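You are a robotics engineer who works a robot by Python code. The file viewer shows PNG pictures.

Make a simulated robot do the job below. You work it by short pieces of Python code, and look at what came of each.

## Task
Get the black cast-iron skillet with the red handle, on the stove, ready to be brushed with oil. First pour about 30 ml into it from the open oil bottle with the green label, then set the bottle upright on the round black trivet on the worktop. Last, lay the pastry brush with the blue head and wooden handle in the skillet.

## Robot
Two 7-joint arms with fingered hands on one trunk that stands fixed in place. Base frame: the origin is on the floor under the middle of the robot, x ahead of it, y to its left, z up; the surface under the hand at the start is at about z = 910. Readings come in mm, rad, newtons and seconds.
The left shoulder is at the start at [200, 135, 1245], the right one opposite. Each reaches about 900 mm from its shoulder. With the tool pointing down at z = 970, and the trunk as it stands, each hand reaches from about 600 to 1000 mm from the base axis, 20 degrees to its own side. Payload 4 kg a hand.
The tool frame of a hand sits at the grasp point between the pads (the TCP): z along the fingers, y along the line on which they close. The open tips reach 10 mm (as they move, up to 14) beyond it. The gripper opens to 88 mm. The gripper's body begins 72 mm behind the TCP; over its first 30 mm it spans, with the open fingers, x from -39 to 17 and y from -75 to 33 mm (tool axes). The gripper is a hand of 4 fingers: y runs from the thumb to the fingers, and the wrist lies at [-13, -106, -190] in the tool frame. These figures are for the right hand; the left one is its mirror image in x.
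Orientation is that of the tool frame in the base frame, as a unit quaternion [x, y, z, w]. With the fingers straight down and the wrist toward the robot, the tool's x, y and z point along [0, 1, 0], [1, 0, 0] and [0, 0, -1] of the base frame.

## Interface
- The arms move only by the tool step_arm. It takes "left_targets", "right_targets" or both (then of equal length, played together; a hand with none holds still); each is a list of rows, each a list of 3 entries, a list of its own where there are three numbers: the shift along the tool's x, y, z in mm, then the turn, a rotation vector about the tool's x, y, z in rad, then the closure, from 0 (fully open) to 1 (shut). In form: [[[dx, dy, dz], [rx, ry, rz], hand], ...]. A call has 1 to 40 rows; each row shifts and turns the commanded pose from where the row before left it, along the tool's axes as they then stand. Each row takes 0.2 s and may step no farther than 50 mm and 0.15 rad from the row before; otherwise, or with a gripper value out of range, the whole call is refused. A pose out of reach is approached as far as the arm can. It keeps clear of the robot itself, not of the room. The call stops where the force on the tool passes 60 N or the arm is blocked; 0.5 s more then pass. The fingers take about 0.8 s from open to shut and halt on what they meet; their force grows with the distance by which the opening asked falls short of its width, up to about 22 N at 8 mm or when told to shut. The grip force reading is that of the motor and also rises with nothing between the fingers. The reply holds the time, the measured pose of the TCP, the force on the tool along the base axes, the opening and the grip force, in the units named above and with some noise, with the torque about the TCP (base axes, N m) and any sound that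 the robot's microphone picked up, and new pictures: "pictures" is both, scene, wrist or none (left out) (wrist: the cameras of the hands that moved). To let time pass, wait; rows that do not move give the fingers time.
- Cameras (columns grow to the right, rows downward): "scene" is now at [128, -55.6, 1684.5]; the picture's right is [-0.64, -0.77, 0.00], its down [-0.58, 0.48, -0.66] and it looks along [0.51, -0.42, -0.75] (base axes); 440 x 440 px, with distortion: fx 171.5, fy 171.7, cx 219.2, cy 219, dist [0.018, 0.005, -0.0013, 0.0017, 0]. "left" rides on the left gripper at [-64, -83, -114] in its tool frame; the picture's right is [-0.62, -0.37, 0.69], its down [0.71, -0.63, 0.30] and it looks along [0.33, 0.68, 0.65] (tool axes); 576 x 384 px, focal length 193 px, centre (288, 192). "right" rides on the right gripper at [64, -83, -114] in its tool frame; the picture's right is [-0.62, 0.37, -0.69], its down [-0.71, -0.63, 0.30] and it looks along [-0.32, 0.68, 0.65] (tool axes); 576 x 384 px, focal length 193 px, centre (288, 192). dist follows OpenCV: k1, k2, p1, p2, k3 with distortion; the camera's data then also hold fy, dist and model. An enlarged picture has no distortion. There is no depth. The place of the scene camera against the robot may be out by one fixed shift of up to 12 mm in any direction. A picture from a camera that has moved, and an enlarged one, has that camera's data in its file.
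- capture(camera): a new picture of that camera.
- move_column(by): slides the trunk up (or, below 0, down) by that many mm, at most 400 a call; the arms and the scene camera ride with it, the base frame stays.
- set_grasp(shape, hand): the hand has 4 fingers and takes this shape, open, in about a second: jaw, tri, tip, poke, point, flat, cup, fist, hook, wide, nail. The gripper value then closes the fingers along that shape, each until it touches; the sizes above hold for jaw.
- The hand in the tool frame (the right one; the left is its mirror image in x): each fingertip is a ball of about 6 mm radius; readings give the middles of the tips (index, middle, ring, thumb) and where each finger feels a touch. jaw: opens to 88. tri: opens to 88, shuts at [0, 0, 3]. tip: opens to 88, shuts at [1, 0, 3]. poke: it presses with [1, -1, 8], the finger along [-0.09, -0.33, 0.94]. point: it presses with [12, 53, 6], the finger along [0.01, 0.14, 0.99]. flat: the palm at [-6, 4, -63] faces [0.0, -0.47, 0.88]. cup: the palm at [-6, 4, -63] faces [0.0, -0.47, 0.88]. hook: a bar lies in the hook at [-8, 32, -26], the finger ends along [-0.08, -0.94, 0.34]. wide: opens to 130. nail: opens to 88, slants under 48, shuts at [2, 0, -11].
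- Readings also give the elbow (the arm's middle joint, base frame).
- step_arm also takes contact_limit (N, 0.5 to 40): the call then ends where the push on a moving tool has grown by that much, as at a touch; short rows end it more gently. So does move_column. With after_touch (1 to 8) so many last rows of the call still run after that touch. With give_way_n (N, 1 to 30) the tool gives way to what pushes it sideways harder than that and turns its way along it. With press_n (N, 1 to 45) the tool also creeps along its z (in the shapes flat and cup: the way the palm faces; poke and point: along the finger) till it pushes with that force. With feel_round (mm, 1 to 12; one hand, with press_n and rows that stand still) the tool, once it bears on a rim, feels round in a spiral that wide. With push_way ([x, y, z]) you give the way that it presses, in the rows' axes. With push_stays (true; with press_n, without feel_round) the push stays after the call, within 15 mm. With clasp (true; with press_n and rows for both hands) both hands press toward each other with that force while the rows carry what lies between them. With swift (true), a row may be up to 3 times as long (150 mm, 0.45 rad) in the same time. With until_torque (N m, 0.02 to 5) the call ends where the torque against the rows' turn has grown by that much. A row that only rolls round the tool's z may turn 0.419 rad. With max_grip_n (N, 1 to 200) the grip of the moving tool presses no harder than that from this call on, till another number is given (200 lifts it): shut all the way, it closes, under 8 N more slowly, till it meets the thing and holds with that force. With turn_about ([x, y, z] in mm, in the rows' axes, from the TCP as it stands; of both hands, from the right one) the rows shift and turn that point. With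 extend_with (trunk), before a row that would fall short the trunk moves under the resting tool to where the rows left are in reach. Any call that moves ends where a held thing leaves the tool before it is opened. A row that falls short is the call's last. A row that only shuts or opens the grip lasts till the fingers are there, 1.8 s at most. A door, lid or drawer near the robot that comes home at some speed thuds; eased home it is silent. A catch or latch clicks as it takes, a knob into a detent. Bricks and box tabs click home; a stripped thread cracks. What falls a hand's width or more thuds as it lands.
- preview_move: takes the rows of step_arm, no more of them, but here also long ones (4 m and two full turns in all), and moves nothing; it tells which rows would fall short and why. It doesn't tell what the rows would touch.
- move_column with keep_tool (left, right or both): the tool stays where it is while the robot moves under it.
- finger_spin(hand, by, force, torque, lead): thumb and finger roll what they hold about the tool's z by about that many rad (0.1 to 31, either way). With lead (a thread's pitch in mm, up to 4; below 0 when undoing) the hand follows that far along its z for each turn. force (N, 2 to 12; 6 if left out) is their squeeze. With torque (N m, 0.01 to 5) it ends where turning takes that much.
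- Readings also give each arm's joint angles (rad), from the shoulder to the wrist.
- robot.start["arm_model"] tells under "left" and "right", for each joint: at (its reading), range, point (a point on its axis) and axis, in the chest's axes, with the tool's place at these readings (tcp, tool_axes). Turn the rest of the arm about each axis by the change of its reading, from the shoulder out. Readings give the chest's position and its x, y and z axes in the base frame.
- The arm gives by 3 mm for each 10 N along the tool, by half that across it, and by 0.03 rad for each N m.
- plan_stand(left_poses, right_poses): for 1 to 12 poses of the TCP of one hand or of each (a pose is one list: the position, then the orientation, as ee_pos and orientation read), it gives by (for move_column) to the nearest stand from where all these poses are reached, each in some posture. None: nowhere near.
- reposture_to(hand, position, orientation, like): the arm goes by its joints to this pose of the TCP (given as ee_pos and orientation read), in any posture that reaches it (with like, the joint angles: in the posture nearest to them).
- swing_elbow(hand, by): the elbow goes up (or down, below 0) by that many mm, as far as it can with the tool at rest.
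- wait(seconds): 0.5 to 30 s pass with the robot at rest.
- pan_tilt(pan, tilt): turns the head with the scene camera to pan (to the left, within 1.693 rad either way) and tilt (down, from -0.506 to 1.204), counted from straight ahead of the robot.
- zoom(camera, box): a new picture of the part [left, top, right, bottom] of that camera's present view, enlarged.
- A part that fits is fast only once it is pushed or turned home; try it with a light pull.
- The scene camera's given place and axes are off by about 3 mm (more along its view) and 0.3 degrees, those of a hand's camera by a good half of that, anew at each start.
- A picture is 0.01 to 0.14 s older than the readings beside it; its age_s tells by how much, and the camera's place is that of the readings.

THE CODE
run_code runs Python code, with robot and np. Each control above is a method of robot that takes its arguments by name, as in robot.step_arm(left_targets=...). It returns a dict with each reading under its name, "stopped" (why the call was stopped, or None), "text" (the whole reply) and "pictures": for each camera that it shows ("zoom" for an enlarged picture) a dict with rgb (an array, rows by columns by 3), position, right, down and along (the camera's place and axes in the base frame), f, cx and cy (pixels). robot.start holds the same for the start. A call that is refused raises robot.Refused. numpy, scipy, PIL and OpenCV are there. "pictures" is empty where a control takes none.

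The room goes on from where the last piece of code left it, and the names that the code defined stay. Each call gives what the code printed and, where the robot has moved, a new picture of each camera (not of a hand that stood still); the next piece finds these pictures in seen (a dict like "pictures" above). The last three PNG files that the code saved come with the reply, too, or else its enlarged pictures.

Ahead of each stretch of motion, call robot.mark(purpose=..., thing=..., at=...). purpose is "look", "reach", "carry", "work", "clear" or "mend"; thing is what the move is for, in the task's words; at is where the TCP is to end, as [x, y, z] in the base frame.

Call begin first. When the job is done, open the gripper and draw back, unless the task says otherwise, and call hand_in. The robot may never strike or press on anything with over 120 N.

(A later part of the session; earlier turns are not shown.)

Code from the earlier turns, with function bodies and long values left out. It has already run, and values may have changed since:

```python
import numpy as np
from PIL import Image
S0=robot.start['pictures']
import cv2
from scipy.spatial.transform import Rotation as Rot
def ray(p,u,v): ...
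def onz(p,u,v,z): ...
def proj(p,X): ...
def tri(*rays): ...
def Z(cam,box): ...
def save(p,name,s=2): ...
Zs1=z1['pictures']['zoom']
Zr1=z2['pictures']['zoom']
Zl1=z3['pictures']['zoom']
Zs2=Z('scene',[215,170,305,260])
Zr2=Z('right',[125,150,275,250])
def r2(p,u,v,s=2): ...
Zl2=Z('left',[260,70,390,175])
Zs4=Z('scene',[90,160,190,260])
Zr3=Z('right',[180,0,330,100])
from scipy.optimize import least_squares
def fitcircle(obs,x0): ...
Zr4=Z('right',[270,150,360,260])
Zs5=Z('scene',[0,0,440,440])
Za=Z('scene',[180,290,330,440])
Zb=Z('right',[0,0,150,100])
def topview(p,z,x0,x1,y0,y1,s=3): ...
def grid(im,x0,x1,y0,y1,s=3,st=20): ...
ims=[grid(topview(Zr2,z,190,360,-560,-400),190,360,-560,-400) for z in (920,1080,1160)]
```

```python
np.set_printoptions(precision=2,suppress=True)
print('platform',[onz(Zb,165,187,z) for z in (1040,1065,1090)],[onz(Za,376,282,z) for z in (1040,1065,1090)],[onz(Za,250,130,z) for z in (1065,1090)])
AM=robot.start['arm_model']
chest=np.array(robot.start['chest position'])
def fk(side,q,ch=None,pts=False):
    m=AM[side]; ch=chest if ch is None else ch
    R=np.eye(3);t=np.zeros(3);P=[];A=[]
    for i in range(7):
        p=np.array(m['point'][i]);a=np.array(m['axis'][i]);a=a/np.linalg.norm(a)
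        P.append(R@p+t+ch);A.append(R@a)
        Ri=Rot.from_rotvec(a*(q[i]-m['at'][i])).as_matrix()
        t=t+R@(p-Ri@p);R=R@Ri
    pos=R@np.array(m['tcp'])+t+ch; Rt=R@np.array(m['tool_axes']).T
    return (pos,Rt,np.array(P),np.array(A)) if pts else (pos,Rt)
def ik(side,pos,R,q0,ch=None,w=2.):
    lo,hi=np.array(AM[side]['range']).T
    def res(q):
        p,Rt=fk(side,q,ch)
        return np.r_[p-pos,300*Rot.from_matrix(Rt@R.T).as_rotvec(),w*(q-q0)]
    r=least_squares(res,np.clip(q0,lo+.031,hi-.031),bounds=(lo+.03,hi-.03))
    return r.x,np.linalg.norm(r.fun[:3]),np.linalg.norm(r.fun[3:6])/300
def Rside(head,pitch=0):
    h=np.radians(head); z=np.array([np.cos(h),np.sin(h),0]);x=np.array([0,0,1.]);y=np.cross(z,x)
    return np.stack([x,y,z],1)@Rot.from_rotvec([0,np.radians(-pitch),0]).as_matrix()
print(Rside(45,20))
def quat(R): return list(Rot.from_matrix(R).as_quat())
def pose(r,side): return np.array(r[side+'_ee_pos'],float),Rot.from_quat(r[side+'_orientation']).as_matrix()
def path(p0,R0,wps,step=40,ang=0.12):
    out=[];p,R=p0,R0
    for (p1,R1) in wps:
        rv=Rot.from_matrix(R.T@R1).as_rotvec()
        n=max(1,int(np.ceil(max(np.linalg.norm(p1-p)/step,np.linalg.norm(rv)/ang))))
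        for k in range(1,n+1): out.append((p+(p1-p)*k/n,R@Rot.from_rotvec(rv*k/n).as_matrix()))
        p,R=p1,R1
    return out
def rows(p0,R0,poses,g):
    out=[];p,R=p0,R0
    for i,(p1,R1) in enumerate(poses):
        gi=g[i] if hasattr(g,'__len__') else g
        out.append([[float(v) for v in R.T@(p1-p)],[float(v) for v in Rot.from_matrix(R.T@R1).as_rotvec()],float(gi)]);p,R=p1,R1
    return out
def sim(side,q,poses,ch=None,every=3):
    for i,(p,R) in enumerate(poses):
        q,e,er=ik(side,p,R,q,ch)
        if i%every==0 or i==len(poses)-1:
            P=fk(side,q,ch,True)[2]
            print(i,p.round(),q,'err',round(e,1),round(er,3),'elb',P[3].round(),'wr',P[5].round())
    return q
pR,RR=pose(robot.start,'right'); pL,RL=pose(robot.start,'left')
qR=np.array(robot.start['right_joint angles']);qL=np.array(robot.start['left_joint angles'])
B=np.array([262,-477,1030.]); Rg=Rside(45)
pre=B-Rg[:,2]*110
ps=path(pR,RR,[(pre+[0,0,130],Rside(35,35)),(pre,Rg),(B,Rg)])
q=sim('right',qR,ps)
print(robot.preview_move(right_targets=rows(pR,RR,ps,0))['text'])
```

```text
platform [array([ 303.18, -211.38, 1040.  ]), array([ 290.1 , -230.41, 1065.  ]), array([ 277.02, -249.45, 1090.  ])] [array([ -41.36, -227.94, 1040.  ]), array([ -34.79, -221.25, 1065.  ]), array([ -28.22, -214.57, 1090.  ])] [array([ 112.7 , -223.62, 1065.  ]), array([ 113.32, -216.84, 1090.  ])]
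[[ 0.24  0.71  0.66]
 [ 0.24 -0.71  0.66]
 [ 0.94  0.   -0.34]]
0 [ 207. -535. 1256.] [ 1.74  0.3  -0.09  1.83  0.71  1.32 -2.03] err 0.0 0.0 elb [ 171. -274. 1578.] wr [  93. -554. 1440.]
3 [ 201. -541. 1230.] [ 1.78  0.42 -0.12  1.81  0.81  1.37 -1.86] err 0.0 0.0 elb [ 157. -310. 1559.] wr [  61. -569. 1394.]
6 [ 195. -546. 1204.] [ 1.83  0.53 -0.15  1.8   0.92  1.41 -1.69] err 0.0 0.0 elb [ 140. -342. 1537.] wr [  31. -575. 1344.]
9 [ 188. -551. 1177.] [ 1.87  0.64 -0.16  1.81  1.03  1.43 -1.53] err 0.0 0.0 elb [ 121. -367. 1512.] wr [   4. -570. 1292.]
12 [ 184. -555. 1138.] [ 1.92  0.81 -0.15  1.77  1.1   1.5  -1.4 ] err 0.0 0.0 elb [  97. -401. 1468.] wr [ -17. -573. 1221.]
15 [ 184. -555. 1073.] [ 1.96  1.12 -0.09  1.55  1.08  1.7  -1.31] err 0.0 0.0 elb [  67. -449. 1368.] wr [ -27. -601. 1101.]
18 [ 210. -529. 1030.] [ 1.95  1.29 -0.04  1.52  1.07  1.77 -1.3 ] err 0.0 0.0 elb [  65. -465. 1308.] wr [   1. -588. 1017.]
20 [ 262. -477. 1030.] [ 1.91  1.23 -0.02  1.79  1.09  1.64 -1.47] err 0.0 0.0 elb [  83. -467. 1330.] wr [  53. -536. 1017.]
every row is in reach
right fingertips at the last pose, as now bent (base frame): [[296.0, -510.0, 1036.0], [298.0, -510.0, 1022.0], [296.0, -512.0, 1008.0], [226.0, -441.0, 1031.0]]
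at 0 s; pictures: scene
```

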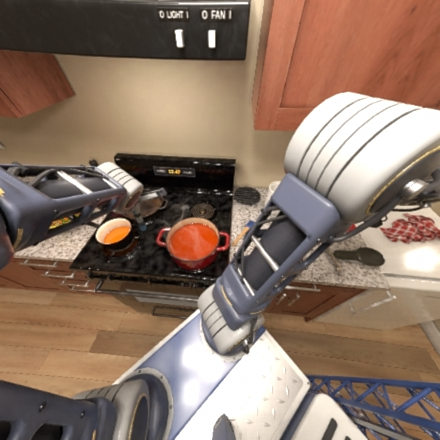

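```python
from scipy.interpolate import CubicSpline
from scipy.spatial.transform import RotationSpline, Slerp
def smooth(wps,step=40,ang=0.12,n=None,ease=True):
    P=np.array([w[0] for w in wps],float); Rs=Rot.from_matrix(np.array([w[1] for w in wps]))
    seg=[max(np.linalg.norm(P[i+1]-P[i])/step,(Rs[i].inv()*Rs[i+1]).magnitude()/ang,1e-3) for i in range(len(P)-1)]
    T=np.r_[0,np.cumsum(seg)]
    cs=CubicSpline(T,P,bc_type='natural'); rs=RotationSpline(T,Rs) if len(P)>2 else Slerp(T,Rs)
    if n is None: n=int(np.ceil(T[-1]))+(3 if ease else 0)
    w=np.ones(n)
    if ease and n>=6: w[[0,-1]]=.25; w[[1,-2]]=.55; w[[2,-3]]=.85
    t=np.minimum(np.cumsum(w)/w.sum()*T[-1],T[-1])
    return [(cs(x),rs(x).as_matrix()) for x in t]
ah=np.array([1,1,0])/2**.5; dh=np.array([1,-1,0])/2**.5; up=np.array([0,0,1.])
def Rpour(t,head=22): return Rot.from_rotvec(np.cross(up,ah)*np.radians(t)).as_matrix()@Rside(head)
SK=np.array([988,-176,0.])
mouth_t=np.array([150,0,-10.])
def pourpose(t,zm,back=35,head=22):
    R=Rpour(t,head); return (SK-ah*back+up*zm-R@mouth_t,R)
ps=smooth([(B,Rg),(B+[15,-5,90],Rg),(np.array([480,-470,1190.]),Rside(35)),(np.array([790,-370,1160.]),Rpour(15)),pourpose(60,1150),pourpose(80,1085),pourpose(100,1060)])
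q2=sim('right',q,ps)
print('trivet'); TR=np.array([682,-755,1045.])
ps=smooth([pourpose(100,1060),pourpose(60,1150),(np.array([790,-370,1160.]),Rpour(15)),(np.array([720,-620,1130.]),Rside(0)),(TR,Rside(-5))])
q3=sim('right',q2,ps,every=5)
# approach
pre=B-Rg[:,2]*135+up*25
psR=smooth([(pR,RR),(np.array([165,-570,1185.]),Rot.from_matrix(RR).as_matrix()@Rot.from_rotvec(0.5*Rot.from_matrix(RR.T@Rg).as_rotvec()).as_matrix()),(pre,Rg)])
hp=np.array([[x,y,z] for x in (-39,20) for y in (-78,80) for z in (0,-50,-109)]+[[64,-83,-114]],float)
def clr(p,R):
    W=p+hp@R.T; dxy=np.maximum(np.hypot(W[:,0]-262,W[:,1]+477)-48,0); dz=np.maximum(W[:,2]-1180,0); return np.hypot(dxy,dz).min()
print(len(psR),[round(clr(*x)) for x in psR])
RL1=Rot.from_euler('z',-25,degrees=True).as_matrix()@RL; pL1=np.array([720,170,1250.])
psL=smooth([(pL,RL),(pL1,RL1)],n=len(psR))
sim('left',qL,psL,every=10)
print(robot.preview_move(right_targets=rows(pR,RR,psR,0),left_targets=rows(pL,RL,psL,0))['text'])
print('crock',onz(Zr4,362/2,550/2,915),onz(Zr4,400/2,462/2,915),onz(Zr4,405/2,665/2,915),onz(Zs2,590/2,440/2,915), 'spoon',onz(S0['right'],168,294,920),onz(S0['right'],230,288,920))
```

```text
0 [ 262. -478. 1040.] [ 1.9   1.2  -0.02  1.81  1.1   1.65 -1.46] err 0.0 0.0 elb [  84. -465. 1340.] wr [  53. -537. 1028.]
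3 [ 282. -482. 1128.] [ 1.88  0.97  0.    1.95  1.14  1.66 -1.37] err 0.0 0.0 elb [ 104. -438. 1419.] wr [  73. -541. 1115.]
6 [ 378. -480. 1179.] [ 1.75  0.8   0.1   2.13  1.4   1.53 -1.34] err 0.0 0.0 elb [ 153. -415. 1470.] wr [ 164. -522. 1166.]
9 [ 511. -465. 1191.] [ 1.53  0.76  0.26  2.24  1.84  1.35 -1.46] err 0.0 0.0 elb [ 219. -408. 1483.] wr [ 294. -482. 1179.]
12 [ 634. -437. 1191.] [ 1.28  0.78  0.4   2.21  2.3   1.22 -1.64] err 0.0 0.0 elb [ 294. -396. 1478.] wr [ 417. -431. 1183.]
15 [ 739. -398. 1177.] [ 1.    0.83  0.44  2.09  2.69  1.11 -1.86] err 0.0 0.0 elb [ 368. -369. 1465.] wr [ 522. -377. 1183.]
18 [ 818. -350. 1145.] [ 0.31  0.83 -0.22  1.9   2.83  1.   -1.6 ] err 10.4 0.076 elb [ 474. -231. 1462.] wr [ 602. -344. 1189.]
21 [ 866. -307. 1102.] [-0.56  1.89 -1.7   1.76  2.83  0.92 -0.12] err 1.3 0.01 elb [ 510.   16. 1136.] wr [ 670. -259. 1183.]
24 [ 876. -293. 1063.] [-0.59  1.93 -1.75  1.65  2.52  0.8  -0.13] err 0.0 0.0 elb [ 503.   23. 1126.] wr [ 704. -223. 1176.]
27 [ 861. -308. 1051.] [-0.58  1.95 -1.81  1.6   2.21  0.78 -0.15] err 0.0 0.0 elb [ 502.   22. 1122.] wr [ 719. -208. 1182.]
30 [ 860. -309. 1074.] [-0.57  1.93 -1.91  1.5   1.9   0.81 -0.1 ] err 0.0 0.0 elb [ 506.   20. 1130.] wr [ 744. -183. 1208.]
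31 [ 860. -309. 1077.] [-0.57  1.93 -1.92  1.49  1.87  0.82 -0.09] err 0.0 0.0 elb [ 507.   19. 1131.] wr [ 747. -180. 1211.]
trivet
0 [ 862. -308. 1075.] [-0.57  1.93 -1.91  1.5   1.9   0.81 -0.09] err 0.0 0.0 elb [ 507.   19. 1131.] wr [ 746. -182. 1209.]
5 [ 881. -293. 1060.] [-0.58  1.94 -1.79  1.6   2.39  0.78 -0.08] err 0.0 0.0 elb [ 503.   21. 1124.] wr [ 718. -212. 1180.]
10 [ 834. -314. 1120.] [-0.44  1.29 -1.2   1.88  2.83  0.99 -0.8 ] err 8.4 0.063 elb [ 531.  -16. 1331.] wr [ 632. -293. 1203.]
15 [ 763. -441. 1169.] [ 1.02  0.92  0.5   1.96  2.83  1.08 -1.95] err 0.0 0.0 elb [ 374. -386. 1439.] wr [ 551. -390. 1171.]
20 [ 715. -638. 1121.] [ 1.17  1.15  0.43  1.59  2.79  1.03 -1.8 ] err 0.0 0.0 elb [ 347. -445. 1361.] wr [ 528. -529. 1109.]
25 [ 682. -755. 1045.] [ 1.21  1.45  0.37  1.09  2.6   0.87 -1.6 ] err 0.0 0.0 elb [ 339. -469. 1256.] wr [ 502. -633. 1032.]
18 [84, 82, 78, 75, 72, 70, 69, 69, 71, 74, 79, 86, 92, 98, 102, 106, 108, 108]
0 [ 583.  -77. 1273.] [-0.54  0.04  0.08  2.1  -0.71  0.57  1.14] err 0.0 0.0 elb [ 243.  105. 1603.] wr [ 478.  -64. 1463.]
10 [ 669.   77. 1258.] [ 0.06  0.14  0.12  2.03  0.34  0.36 -0.5 ] err 0.0 0.0 elb [ 286.  136. 1597.] wr [ 571.  118. 1449.]
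17 [ 720.  170. 1250.] [ 0.38  0.33  0.21  1.8   0.58  0.56 -1.06] err 0.0 0.0 elb [ 341.  184. 1575.] wr [ 630.  226. 1440.]
every row is in reach
left fingertips at the last pose, as now bent (base frame): [[761.0, 144.0, 1250.0], [768.0, 156.0, 1249.0], [774.0, 169.0, 1252.0], [674.0, 190.0, 1251.0]]
right fingertips at the last pose, as now bent (base frame): [[201.0, -605.0, 1061.0], [202.0, -605.0, 1047.0], [200.0, -607.0, 1033.0], [130.0, -536.0, 1056.0]]
crock [ 481.13 -756.3   915.  ] [ 536.46 -753.12  915.  ] [ 452.42 -806.12  915.  ] [ 457.16 -768.38  915.  ] spoon [ 170.03 -585.53  920.  ] [ 242.6  -692.39  920.  ]
at 0 s; pictures: scene
```

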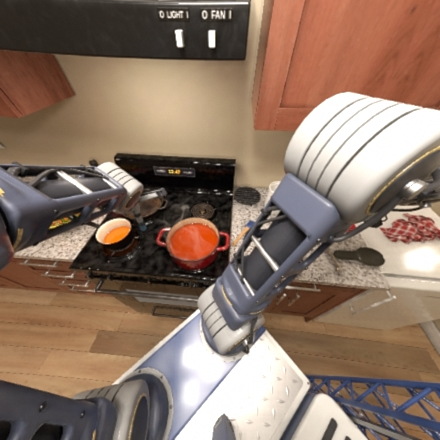

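```python
def prev(wps,p=pR,R=RR,side='right'):
    try: print(robot.preview_move(**{side+'_targets':rows(p,R,wps,0)})['text'])
    except robot.Refused as e: print('refused',e)
base=[(pre,Rg),(B,Rg),(B+[15,-5,90],Rg),(np.array([480,-470,1190.]),Rside(40))]
for head in (22,35,45):
    print('head',head)
    prev(base+[(np.array([790,-370,1160.]),Rpour(15,head)),pourpose(60,1150,head=head),pourpose(80,1085,head=head),pourpose(100,1060,head=head),pourpose(60,1150,head=head),(np.array([790,-370,1160.]),Rpour(15,head)),(np.array([720,-620,1130.]),Rside(-20)),(TR,Rside(-40))])
print('flipped')
qf=np.array([1.91,1.23,-.02,1.79,1.09-np.pi,-1.64,-1.47+np.pi])
ps=smooth([(B,Rg),(B+[15,-5,90],Rg),(np.array([480,-470,1190.]),Rside(35)),(np.array([790,-370,1160.]),Rpour(15)),pourpose(60,1150),pourpose(80,1085),pourpose(100,1060)])
q2=sim('right',qf,ps)
ps=smooth([pourpose(100,1060),pourpose(60,1150),(np.array([790,-370,1160.]),Rpour(15)),(np.array([720,-620,1130.]),Rside(-20)),(TR,Rside(-40))])
q3=sim('right',q2,ps,every=5)
```

```text
head 22
right hand would fall short: row 5, 6, 7, 8, 9, 10, 11, 12 (row 5: joint 5 at its end (1 is at the shoulder); short by 5.0 mm and 0.017 rad; another posture of the arm reaches the last pose; with extend_with the robot looks for a place from which the rows are in reach)
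right fingertips at the last pose, as now bent (base frame): [[650.0, -793.0, 1050.0], [650.0, -795.0, 1036.0], [648.0, -793.0, 1022.0], [713.0, -717.0, 1045.0]]
head 35
right hand would fall short: row 6, 7, 8, 9, 10, 11, 12 (row 6: the arm would meet the other arm; short by 41.0 mm and 0.227 rad; another posture of the arm reaches the last pose; with extend_with the robot looks for a place from which the rows are in reach)
right fingertips at the last pose, as now bent (base frame): [[650.0, -793.0, 1050.0], [650.0, -795.0, 1036.0], [648.0, -793.0, 1022.0], [713.0, -717.0, 1045.0]]
head 45
right hand would fall short: row 7, 8, 9, 11, 12 (row 7: the arm would meet the other arm; short by 27.0 mm and 0.332 rad; another posture of the arm reaches the last pose; with extend_with the robot looks for a place from which the rows are in reach)
right fingertips at the last pose, as now bent (base frame): [[650.0, -794.0, 1050.0], [651.0, -795.0, 1036.0], [648.0, -793.0, 1022.0], [713.0, -717.0, 1045.0]]
flipped
0 [ 262. -478. 1040.] [ 1.91  1.2  -0.02  1.81 -2.05 -1.64  1.68] err 0.0 0.0 elb [  84. -465. 1340.] wr [  53. -537. 1028.]
3 [ 282. -482. 1128.] [ 1.88  0.97  0.01  1.95 -2.   -1.66  1.78] err 0.0 0.0 elb [ 103. -438. 1419.] wr [  73. -541. 1116.]
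6 [ 378. -480. 1179.] [ 1.75  0.8   0.11  2.13 -1.75 -1.53  1.8 ] err 0.0 0.0 elb [ 152. -415. 1470.] wr [ 164. -522. 1167.]
9 [ 511. -465. 1191.] [ 1.54  0.76  0.27  2.24 -1.3  -1.35  1.68] err 0.0 0.0 elb [ 218. -408. 1483.] wr [ 294. -482. 1179.]
12 [ 634. -437. 1191.] [ 1.28  0.78  0.4   2.21 -0.84 -1.22  1.5 ] err 0.0 0.0 elb [ 293. -396. 1478.] wr [ 417. -431. 1183.]
15 [ 739. -398. 1177.] [ 1.    0.83  0.44  2.09 -0.45 -1.11  1.28] err 0.0 0.0 elb [ 367. -369. 1465.] wr [ 522. -377. 1183.]
18 [ 818. -350. 1145.] [ 0.72  0.87  0.38  1.93 -0.13 -0.97  1.  ] err 0.0 0.0 elb [ 431. -321. 1452.] wr [ 606. -318. 1182.]
21 [ 866. -307. 1102.] [ 0.43  0.9   0.23  1.77  0.21 -0.78  0.63] err 0.0 0.0 elb [ 480. -255. 1441.] wr [ 668. -261. 1180.]
24 [ 876. -293. 1063.] [ 0.17  0.94 -0.    1.65  0.57 -0.61  0.22] err 0.0 0.0 elb [ 508. -188. 1428.] wr [ 704. -223. 1176.]
27 [ 861. -308. 1051.] [-0.04  0.97 -0.26  1.6   0.95 -0.48 -0.23] err 0.0 0.0 elb [ 517. -133. 1420.] wr [ 719. -208. 1182.]
30 [ 860. -309. 1074.] [-0.13  0.97 -0.34  1.51  1.46 -0.49 -0.9 ] err 0.0 0.0 elb [ 515. -107. 1421.] wr [ 744. -183. 1208.]
31 [ 860. -309. 1077.] [-0.13  0.97 -0.33  1.49  1.51 -0.5  -0.98] err 0.0 0.0 elb [ 515. -106. 1421.] wr [ 747. -180. 1211.]
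0 [ 862. -308. 1075.] [-0.13  0.97 -0.33  1.5   1.48 -0.49 -0.92] err 0.0 0.0 elb [ 515. -107. 1421.] wr [ 746. -182. 1209.]
5 [ 881. -293. 1060.] [ 0.13  0.95 -0.03  1.6   0.75 -0.58 -0.  ] err 0.0 0.0 elb [ 512. -177. 1424.] wr [ 718. -211. 1179.]
10 [ 834. -314. 1120.] [ 0.67  0.88  0.42  1.89 -0.04 -0.84  0.76] err 0.0 0.0 elb [ 444. -310. 1448.] wr [ 627. -291. 1184.]
15 [ 763. -441. 1169.] [ 1.01  0.92  0.53  1.98 -0.19 -1.13  1.11] err 0.0 0.0 elb [ 378. -384. 1438.] wr [ 556. -374. 1171.]
20 [ 715. -638. 1121.] [ 1.05  1.16  0.48  1.61  0.19 -1.25  1.06] err 0.0 0.0 elb [ 385. -424. 1360.] wr [ 582. -467. 1109.]
25 [ 682. -755. 1045.] [ 1.03  1.46  0.45  1.1   0.36 -1.16  0.95] err 0.0 0.0 elb [ 400. -437. 1252.] wr [ 605. -552. 1032.]
at 0 s; pictures: scene
```

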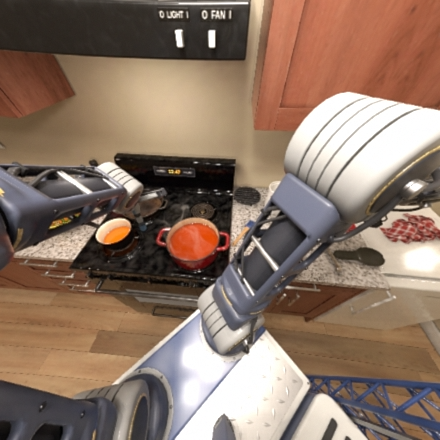

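```python
hp=np.array([[x,y,z] for x in (-39,20) for y in (-78,0,80) for z in (5,-50,-109)]+[[64,-83,-114]],float)
def jpath(q0,q1,n=16):
    pa=fk('right',q0)[0];pb=fk('right',q1)[0];u=(pb-pa)/np.linalg.norm(pb-pa)
    for s in np.linspace(0,1,n):
        qq=q0+(q1-q0)*s;p,R,P,A=fk('right',qq,None,True);W=p+hp@R.T
        print(round(s,2),p.round(),'off line',round(np.linalg.norm(np.cross(p-pa,u))),'bottle',round(clr(p,R)),'minz',W[:,2].min().round(),'max d',(W@dh).max().round(),'wr',P[5].round())
for back,dz in ((135,25),(150,60)):
    pre=B-Rg[:,2]*back+up*dz
    qp,e,er=ik('right',pre,Rg,qf); print(pre,qp,e,er)
    jpath(qR,qp)
```

```text
[ 166.54 -572.46 1055.  ] [ 2.    1.32 -0.05  1.29 -2.06 -1.89  2.01] 0.01802589747742501 3.963183874998434e-05
0.0 [ 207. -533. 1266.] off line 0 bottle 81 minz 1261.0 max d 608.0 wr [ 101. -545. 1456.]
0.07 [ 151. -561. 1226.] off line 51 bottle 47 minz 1202.0 max d 614.0 wr [  91. -563. 1436.]
0.13 [  96. -592. 1198.] off line 105 bottle 114 minz 1159.0 max d 609.0 wr [  81. -579. 1414.]
0.2 [  47. -627. 1178.] off line 157 bottle 177 minz 1132.0 max d 600.0 wr [  71. -593. 1392.]
0.27 [   8. -666. 1165.] off line 206 bottle 179 minz 1120.0 max d 599.0 wr [  60. -606. 1368.]
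0.33 [ -18. -708. 1156.] off line 248 bottle 193 minz 1121.0 max d 609.0 wr [  49. -618. 1342.]
0.4 [ -28. -750. 1149.] off line 279 bottle 212 minz 1128.0 max d 623.0 wr [  38. -628. 1316.]
0.47 [ -21. -788. 1140.] off line 298 bottle 228 minz 1114.0 max d 638.0 wr [  27. -636. 1288.]
0.53 [   3. -815. 1128.] off line 302 bottle 234 minz 1091.0 max d 658.0 wr [  17. -642. 1260.]
0.6 [  39. -827. 1113.] off line 290 bottle 228 minz 1068.0 max d 690.0 wr [   7. -646. 1230.]
0.67 [  81. -820. 1095.] off line 264 bottle 214 minz 1048.0 max d 711.0 wr [  -3. -649. 1200.]
0.73 [ 123. -792. 1077.] off line 224 bottle 196 minz 1022.0 max d 717.0 wr [ -13. -649. 1169.]
0.8 [ 156. -747. 1061.] off line 173 bottle 183 minz 1000.0 max d 707.0 wr [ -21. -648. 1138.]
0.87 [ 176. -690. 1052.] off line 116 bottle 127 minz 990.0 max d 691.0 wr [ -29. -644. 1106.]
0.93 [ 180. -629. 1050.] off line 57 bottle 95 minz 996.0 max d 655.0 wr [ -36. -639. 1075.]
1.0 [ 167. -572. 1055.] off line 0 bottle 82 minz 1016.0 max d 603.0 wr [ -43. -632. 1043.]
[ 155.93 -583.07 1090.  ] [ 2.01  1.26 -0.05  1.27 -2.05 -1.92  2.07] 0.019158068690450683 4.1169584623331305e-05
0.0 [ 207. -533. 1266.] off line 0 bottle 81 minz 1261.0 max d 608.0 wr [ 101. -545. 1456.]
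0.07 [ 151. -562. 1228.] off line 46 bottle 50 minz 1204.0 max d 614.0 wr [  91. -562. 1438.]
0.13 [  96. -594. 1202.] off line 95 bottle 118 minz 1164.0 max d 609.0 wr [  81. -578. 1419.]
0.2 [  46. -630. 1185.] off line 145 bottle 181 minz 1140.0 max d 600.0 wr [  70. -592. 1398.]
0.27 [   6. -670. 1175.] off line 192 bottle 184 minz 1133.0 max d 600.0 wr [  59. -605. 1376.]
0.33 [ -20. -713. 1171.] off line 233 bottle 199 minz 1138.0 max d 609.0 wr [  48. -616. 1353.]
0.4 [ -30. -756. 1168.] off line 264 bottle 218 minz 1150.0 max d 623.0 wr [  37. -626. 1329.]
0.47 [ -22. -794. 1163.] off line 284 bottle 233 minz 1134.0 max d 637.0 wr [  25. -635. 1304.]
0.53 [   1. -822. 1156.] off line 289 bottle 239 minz 1115.0 max d 661.0 wr [  14. -642. 1278.]
0.6 [  37. -834. 1145.] off line 279 bottle 233 minz 1096.0 max d 692.0 wr [   3. -647. 1251.]
0.67 [  79. -827. 1130.] off line 254 bottle 219 minz 1080.0 max d 712.0 wr [  -8. -651. 1224.]
0.73 [ 120. -800. 1113.] off line 216 bottle 203 minz 1055.0 max d 718.0 wr [ -18. -652. 1195.]
0.8 [ 152. -755. 1099.] off line 168 bottle 192 minz 1034.0 max d 708.0 wr [ -28. -653. 1166.]
0.87 [ 170. -699. 1089.] off line 113 bottle 137 minz 1025.0 max d 692.0 wr [ -37. -651. 1137.]
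0.93 [ 171. -639. 1086.] off line 56 bottle 107 minz 1031.0 max d 656.0 wr [ -45. -648. 1107.]
1.0 [ 156. -583. 1090.] off line 0 bottle 97 minz 1051.0 max d 603.0 wr [ -53. -642. 1078.]
at 0 s; pictures: none, as the robot has not moved
```

```python
pre=B-Rg[:,2]*145+up*45
qp,e,er=ik('right',pre,Rg,qf)
def jposes(qs,n,side='right',step=42,ang=.13):
    qs=np.array(qs); T=np.r_[0,np.cumsum(np.linalg.norm(np.diff(qs,axis=0),axis=1))]
    cs=CubicSpline(T,qs,bc_type='natural'); tt=np.linspace(0,T[-1],400)
    F=[fk(side,cs(t)) for t in tt]
    L=np.r_[0,np.cumsum([max(np.linalg.norm(F[i+1][0]-F[i][0])/step,Rot.from_matrix(F[i][1].T@F[i+1][1]).magnitude()/ang) for i in range(399)])]
    if n is None: n=int(np.ceil(L[-1]))+3
    w=np.ones(n);w[[0,-1]]=.25; w[[1,-2]]=.55; w[[2,-3]]=.85
    t=np.interp(np.cumsum(w)/w.sum()*L[-1],L,tt)
    return [fk(side,cs(x)) for x in t],[cs(x) for x in t]
psR,qq=jposes([qR,qp],None)
print(len(psR))
rest=[(B,Rg),(np.array([480,-470,1190.]),Rside(40)),(np.array([790,-370,1160.]),Rpour(15)),pourpose(90,1070),(np.array([790,-370,1160.]),Rpour(15)),(TR,Rside(-40))]
def prev2(psR,rest):
    n=len(psR); psL=smooth([(pL,RL),(pL1,RL1)],n=n)
    rl=rows(pL,RL,psL+[psL[-1]]*len(rest),0)
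    print(robot.preview_move(right_targets=rows(pR,RR,psR+rest,0),left_targets=rl)['text'])
prev2(psR,rest[:40-len(psR)])
q_=sim('right',qR,psR,every=2)
```

```text
38
every row is in reach
left fingertips at the last pose, as now bent (base frame): [[761.0, 144.0, 1251.0], [768.0, 156.0, 1250.0], [774.0, 169.0, 1253.0], [673.0, 190.0, 1252.0]]
right fingertips at the last pose, as now bent (base frame): [[512.0, -505.0, 1196.0], [513.0, -506.0, 1182.0], [511.0, -507.0, 1168.0], [448.0, -430.0, 1191.0]]
0 [ 202. -536. 1262.] [ 1.73  0.26 -0.09  1.84  0.66  1.28 -2.07] err 0.0 0.0 elb [ 175. -262. 1583.] wr [ 100. -547. 1454.]
2 [ 174. -550. 1242.] [ 1.7   0.3  -0.13  1.82  0.58  1.18 -1.94] err 0.0 0.0 elb [ 176. -274. 1579.] wr [  95. -556. 1445.]
4 [ 132. -572. 1217.] [ 1.66  0.36 -0.21  1.79  0.48  1.03 -1.76] err 0.0 0.0 elb [ 178. -293. 1571.] wr [  88. -568. 1430.]
6 [  87. -599. 1197.] [ 1.6   0.42 -0.3   1.76  0.4   0.86 -1.59] err 0.0 0.0 elb [ 182. -314. 1560.] wr [  79. -581. 1413.]
8 [  42. -632. 1181.] [ 1.56  0.5  -0.39  1.72  0.36  0.67 -1.44] err 0.0 0.0 elb [ 188. -337. 1546.] wr [  69. -594. 1393.]
10 [   2. -675. 1170.] [ 1.54  0.58 -0.45  1.68  0.4   0.44 -1.34] err 0.0 0.0 elb [ 189. -361. 1528.] wr [  58. -607. 1370.]
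12 [ -24. -725. 1163.] [ 1.65  0.64 -0.33  1.64  0.51  0.18 -1.34] err 0.0 0.0 elb [ 167. -377. 1512.] wr [  45. -621. 1341.]
14 [ -28. -776. 1157.] [ 1.98  0.71  0.13  1.59  0.44 -0.1  -1.33] err 0.0 0.0 elb [  98. -377. 1495.] wr [  31. -632. 1310.]
16 [  -7. -813. 1148.] [ 2.13  0.81  0.33  1.55 -0.31 -0.24 -0.61] err 0.1 0.0 elb [  57. -383. 1467.] wr [  18. -641. 1279.]
18 [  28. -831. 1135.] [ 2.13  0.88  0.32  1.51 -0.88 -0.41  0.05] err 0.0 0.0 elb [  48. -395. 1446.] wr [   7. -646. 1249.]
20 [  66. -829. 1121.] [ 2.13  0.95  0.3   1.47 -1.19 -0.59  0.45] err 0.0 0.0 elb [  41. -405. 1427.] wr [  -3. -650. 1223.]
22 [ 102. -813. 1106.] [ 2.13  1.    0.28  1.44 -1.41 -0.76  0.75] err 0.0 0.0 elb [  36. -413. 1409.] wr [ -12. -651. 1198.]
24 [ 131. -786. 1093.] [ 2.13  1.05  0.27  1.41 -1.58 -0.93  1.01] err 0.0 0.0 elb [  31. -420. 1392.] wr [ -19. -652. 1176.]
26 [ 153. -752. 1083.] [ 2.13  1.1   0.25  1.39 -1.72 -1.09  1.23] err 0.0 0.0 elb [  28. -425. 1377.] wr [ -26. -651. 1154.]
28 [ 168. -715. 1076.] [ 2.13  1.14  0.22  1.36 -1.83 -1.25  1.44] err 0.0 0.0 elb [  25. -430. 1362.] wr [ -32. -650. 1134.]
30 [ 174. -677. 1072.] [ 2.12  1.18  0.19  1.34 -1.93 -1.4   1.63] err 0.0 0.0 elb [  24. -435. 1347.] wr [ -37. -648. 1114.]
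32 [ 174. -640. 1071.] [ 2.11  1.22  0.17  1.31 -2.02 -1.56  1.81] err 0.0 0.0 elb [  24. -439. 1333.] wr [ -42. -645. 1095.]
34 [ 168. -605. 1072.] [ 2.1   1.26  0.14  1.29 -2.11 -1.7   1.97] err 0.0 0.0 elb [  24. -443. 1320.] wr [ -46. -642. 1077.]
36 [ 161. -583. 1074.] [ 2.1   1.29  0.12  1.28 -2.16 -1.8   2.09] err 0.0 0.0 elb [  24. -445. 1310.] wr [ -49. -639. 1065.]
37 [ 159. -580. 1075.] [ 2.1   1.29  0.11  1.27 -2.17 -1.82  2.11] err 0.0 0.0 elb [  24. -445. 1309.] wr [ -50. -639. 1063.]
at 0 s; pictures: scene
```

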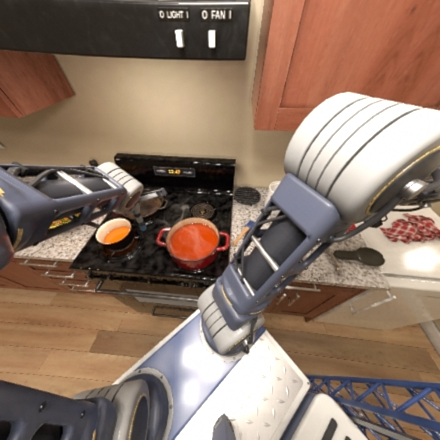

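```python
def mid(s,q5,q6,q7):
    q=qR+(qp-qR)*s; q[4:]=[q5,q6,q7]; return q
variants={'lin':[qR,qp],
 'a':[qR,mid(.25,0.0,.5,-1.1),mid(.5,-.35,-.4,-.4),mid(.75,-1.4,-1.1,.95),qp],
 'b':[qR,mid(.25,-0.3,.5,-.9),mid(.5,-.7,-.4,-.1),mid(.75,-1.6,-1.1,1.1),qp]}
for k,v in variants.items():
    full,_=jposes(v,None); c,_=jposes(v,30)
    print(k,len(full),'clr',min(clr(*x) for x in full).round(),'xmin',min(x[0][0] for x in full).round(),'ymin',min(x[0][1] for x in full).round(),'minz',min((x[0]+hp@x[1].T)[:,2].min() for x in full).round())
    prev2(c,rest)
```

```text
lin 38 clr 47.0 xmin -29.0 ymin -832.0 minz 1011.0
every row is in reach
left fingertips at the last pose, as now bent (base frame): [[761.0, 144.0, 1251.0], [768.0, 156.0, 1250.0], [774.0, 168.0, 1253.0], [674.0, 190.0, 1252.0]]
right fingertips at the last pose, as now bent (base frame): [[650.0, -793.0, 1050.0], [651.0, -795.0, 1036.0], [648.0, -793.0, 1022.0], [713.0, -717.0, 1045.0]]
a 40 clr 41.0 xmin -34.0 ymin -850.0 minz 1003.0
every row is in reach
left fingertips at the last pose, as now bent (base frame): [[761.0, 144.0, 1251.0], [768.0, 156.0, 1250.0], [774.0, 168.0, 1253.0], [674.0, 190.0, 1252.0]]
right fingertips at the last pose, as now bent (base frame): [[651.0, -793.0, 1050.0], [651.0, -795.0, 1036.0], [648.0, -793.0, 1022.0], [713.0, -717.0, 1045.0]]
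b 40 clr 33.0 xmin -31.0 ymin -834.0 minz 998.0
every row is in reach
left fingertips at the last pose, as now bent (base frame): [[761.0, 144.0, 1251.0], [768.0, 156.0, 1250.0], [774.0, 168.0, 1253.0], [674.0, 190.0, 1252.0]]
right fingertips at the last pose, as now bent (base frame): [[651.0, -793.0, 1050.0], [651.0, -795.0, 1036.0], [648.0, -793.0, 1022.0], [713.0, -717.0, 1045.0]]
at 0 s; pictures: scene
```

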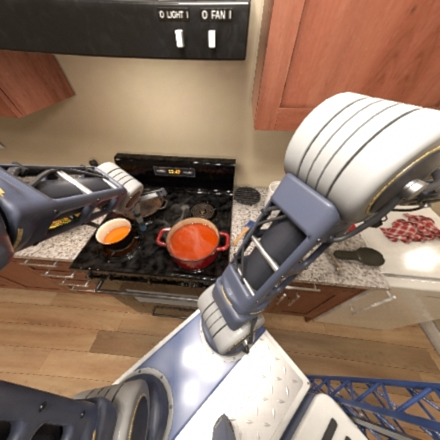

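```python
robot.mark(purpose='reach',thing='open oil bottle with the green label',at=[float(v) for v in pre])
r=robot.set_grasp(shape='wide',hand='right')
psR,_=jposes([qR,qp],None)
psL=smooth([(pL,RL),(pL1,RL1)],n=24); psL=psL+[psL[-1]]*(len(psR)-24)
r=robot.step_arm(right_targets=rows(pR,RR,psR,0),left_targets=rows(pL,RL,psL,0))
print(r['text'])
cur=psR[-1]; print(cur[0],quat(cur[1]))
```

```text
clock: 9.7
left_ee_pos: [718.9, 170.8, 1250.4]
left_orientation: [0.844, 0.536, -0.002, -0.001]
left_ft_force: [0.7, 0.2, -0.5]
left_wrist_torque: [0.01, 0.02, 0.0]
left_grip_width: 87.6
left_grasp_force: 0.0
left_shape: jaw
left_fingertips: [[-5.6, 49.1, 1.7], [9.3, 49.8, 2.9], [23.4, 49.4, 0.0], [-0.8, -49.9, 0.7]]
left_joint angles: [0.323, 0.311, 0.136, 1.805, 0.623, 0.585, -1.091]
left_elbow: [340.0, 176.8, 1576.6]
right_ee_pos: [158.8, -577.9, 1075.5]
right_orientation: [0.654, 0.272, 0.652, -0.271]
right_ft_force: [1.0, -0.6, 0.0]
right_wrist_torque: [-0.01, 0.0, 0.0]
right_grip_width: 128.8
right_grasp_force: 0.1
right_shape: wide
right_fingertips: [[5.0, 70.8, -12.7], [-8.6, 70.5, -11.0], [-22.9, 71.4, -15.1], [-1.2, -71.0, -13.0]]
right_joint angles: [1.951, 1.286, -0.14, 1.278, -2.002, -1.967, 2.019]
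right_elbow: [59.4, -462.9, 1309.6]
left joints allow a turn about the tool's z of: [2.094, -3.142]
right joints allow a turn about the tool's z of: [1.396, -0.524]
trunk travel left (down, up): [-700.0, 70.0]
chest position: [200.5, 0.0, 1242.5]
chest axes: [[1.0, 0.0, -0.0009], [0.0, 1.0, 0.0005], [0.0009, -0.0005, 1.0]]
head pan, tilt: [-0.689, 0.85]
[ 159.48 -579.51 1075.  ] [np.float64(0.6532938246227761), np.float64(0.27059104668313266), np.float64(0.653278018641426), np.float64(-0.27058361835965794)]
at 10 s; pictures: scene, right, left
```

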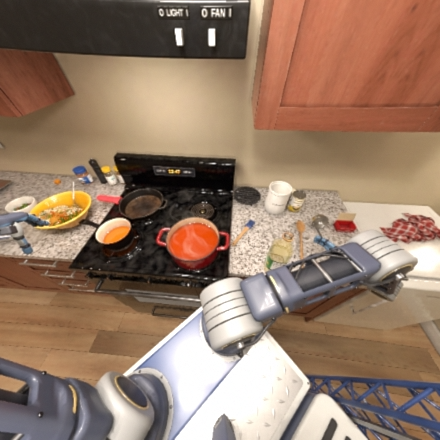

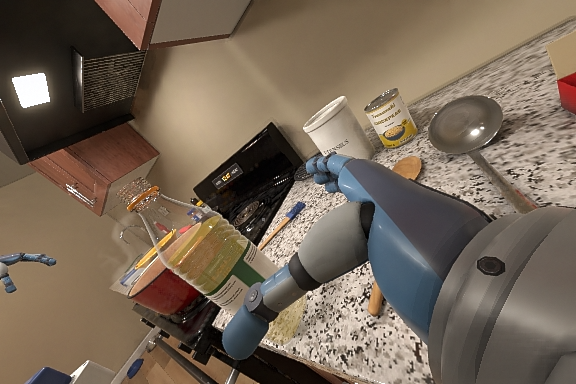

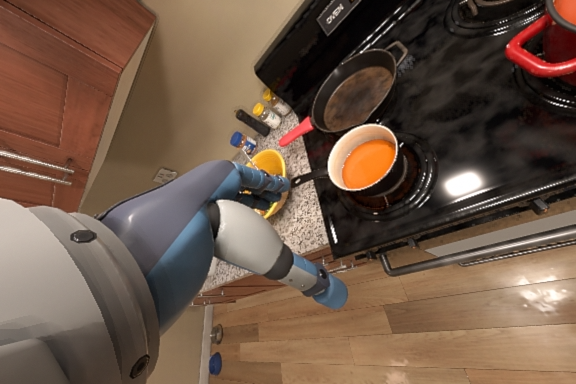

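```python
S1=dict(seen)
Zr5=Z('right',[90,160,360,340]); 
Zs6=Z('scene',[225,170,335,280]); save(Zs6,'b.png')
Zs7=Z('scene',[255,222,305,272]); save(Zs7,'c.png')
def planeview(p,O,e1,e2,r1,r2_,s=3,st=20):
    a=np.arange(r1[0],r1[1],1/s); b=np.arange(r2_[1],r2_[0],-1/s)
    A,Bm=np.meshgrid(a,b)
    X=O+A.ravel()[:,None]*e1+Bm.ravel()[:,None]*e2
    uv=proj(p,X).reshape(A.shape+(2,)).astype(np.float32)
    im=cv2.remap(p['rgb'],uv[...,0]-.5,uv[...,1]-.5,cv2.INTER_CUBIC)
    if st:
      ov=im.copy()
      for x in range(int(np.ceil(r1[0]/st))*st,r1[1],st):
        c=int((x-r1[0])*s); cv2.line(ov,(c,0),(c,im.shape[0]),(0,160,255),1)
      for y in range(int(np.ceil(r2_[0]/st))*st,r2_[1],st):
        rr=int((r2_[1]-y)*s); cv2.line(ov,(0,rr),(im.shape[1],rr),(0,160,255),1)
      im=cv2.addWeighted(ov,.5,im,.5,0)
      for x in range(int(np.ceil(r1[0]/st))*st,r1[1],st): cv2.putText(im,str(x),(int((x-r1[0])*s),12),0,.4,(255,0,0),1)
      for y in range(int(np.ceil(r2_[0]/st))*st,r2_[1],st): cv2.putText(im,str(y),(0,int((r2_[1]-y)*s)),0,.4,(255,0,0),1)
    return im
O=np.array([262,-477,0.]); v=O-Zr5['position']; v[2]=0; v/=np.linalg.norm(v); e1=np.cross(v,up); print(Zr5['position'],v,e1)
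im1=planeview(Zr5,O,e1,up,(-80,80),(880,1220))
v2=O-Zs7['position']; v2[2]=0; v2/=np.linalg.norm(v2); e2=np.cross(v2,up); print(e2)
im2=planeview(Zs7,O,e2,up,(-80,80),(880,1220))
Image.fromarray(np.hstack([im1,im2])).save('a.png')
```

```text
[  18.9 -601.9 1139.5] [0.89 0.46 0.  ] [ 0.46 -0.89  0.  ]
[-0.95 -0.3   0.  ]
at 10 s; pictures: b.png, c.png, a.png
```

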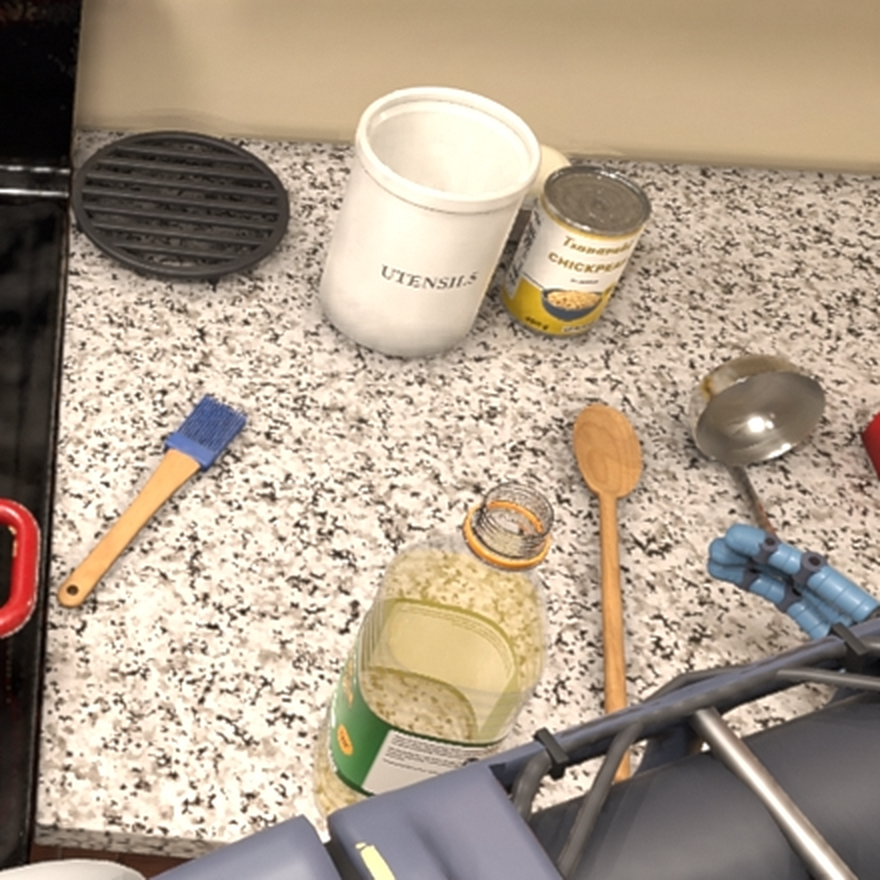

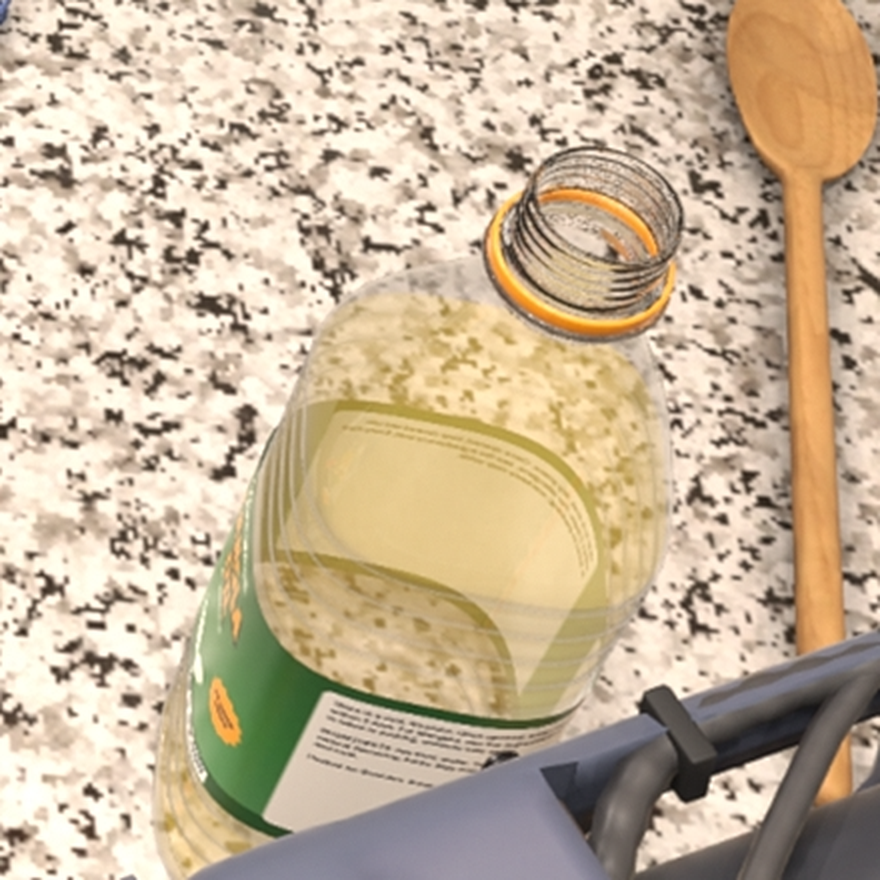

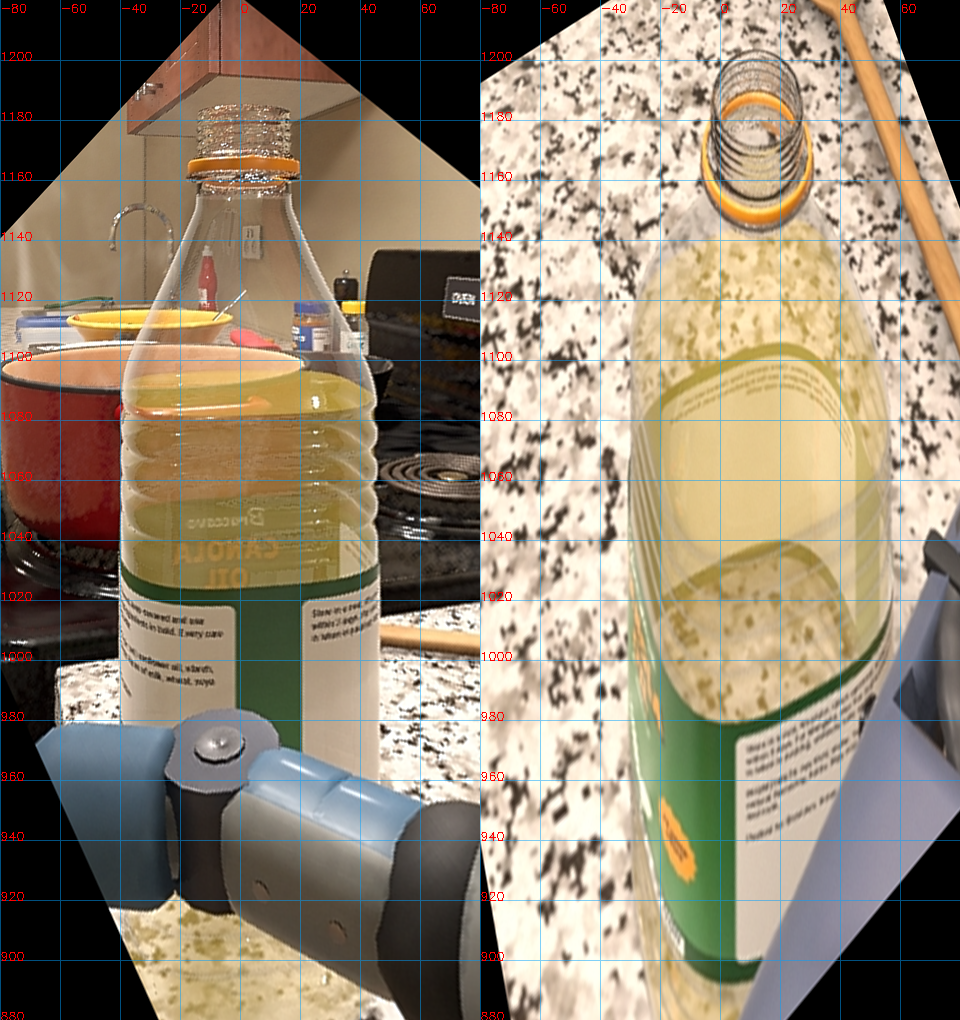

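```python
ex=np.array([1.,0,0]);ey=np.array([0,1.,0])
mr=(Zr5['position'],(O+e1*1.0+up*1182)-Zr5['position']); mr=(mr[0],mr[1]/np.linalg.norm(mr[1]))
M,err=tri(mr,r2(Zr2,712,197)); print('mouth',M,err)
o,d=r2(Zs7,606,208); t=(M-o)@d; print('scene offset',M-(o+d*t), Zs7['position'])
Om=np.array([M[0],M[1],1031.])
ims=[planeview(p,Om,-ey,ex,(-70,70),(-70,70),s=5,st=10) for p in (Zr2,Zs7)]
Image.fromarray(np.hstack(ims)).save('a.png')
Zr6=Z('right',[245,150,345,255]); save(Zr6,'b.png')
Zs8=Z('scene',[105,172,185,252]); save(Zs8,'c.png')
```

```text
mouth [ 260.98 -478.21 1181.65] [0.4000873547721677, 0.40008735477223456]
scene offset [ 9.9   4.95 -1.8 ] [ 128.   -55.6 1682.4]
at 10 s; pictures: a.png, b.png, c.png
```

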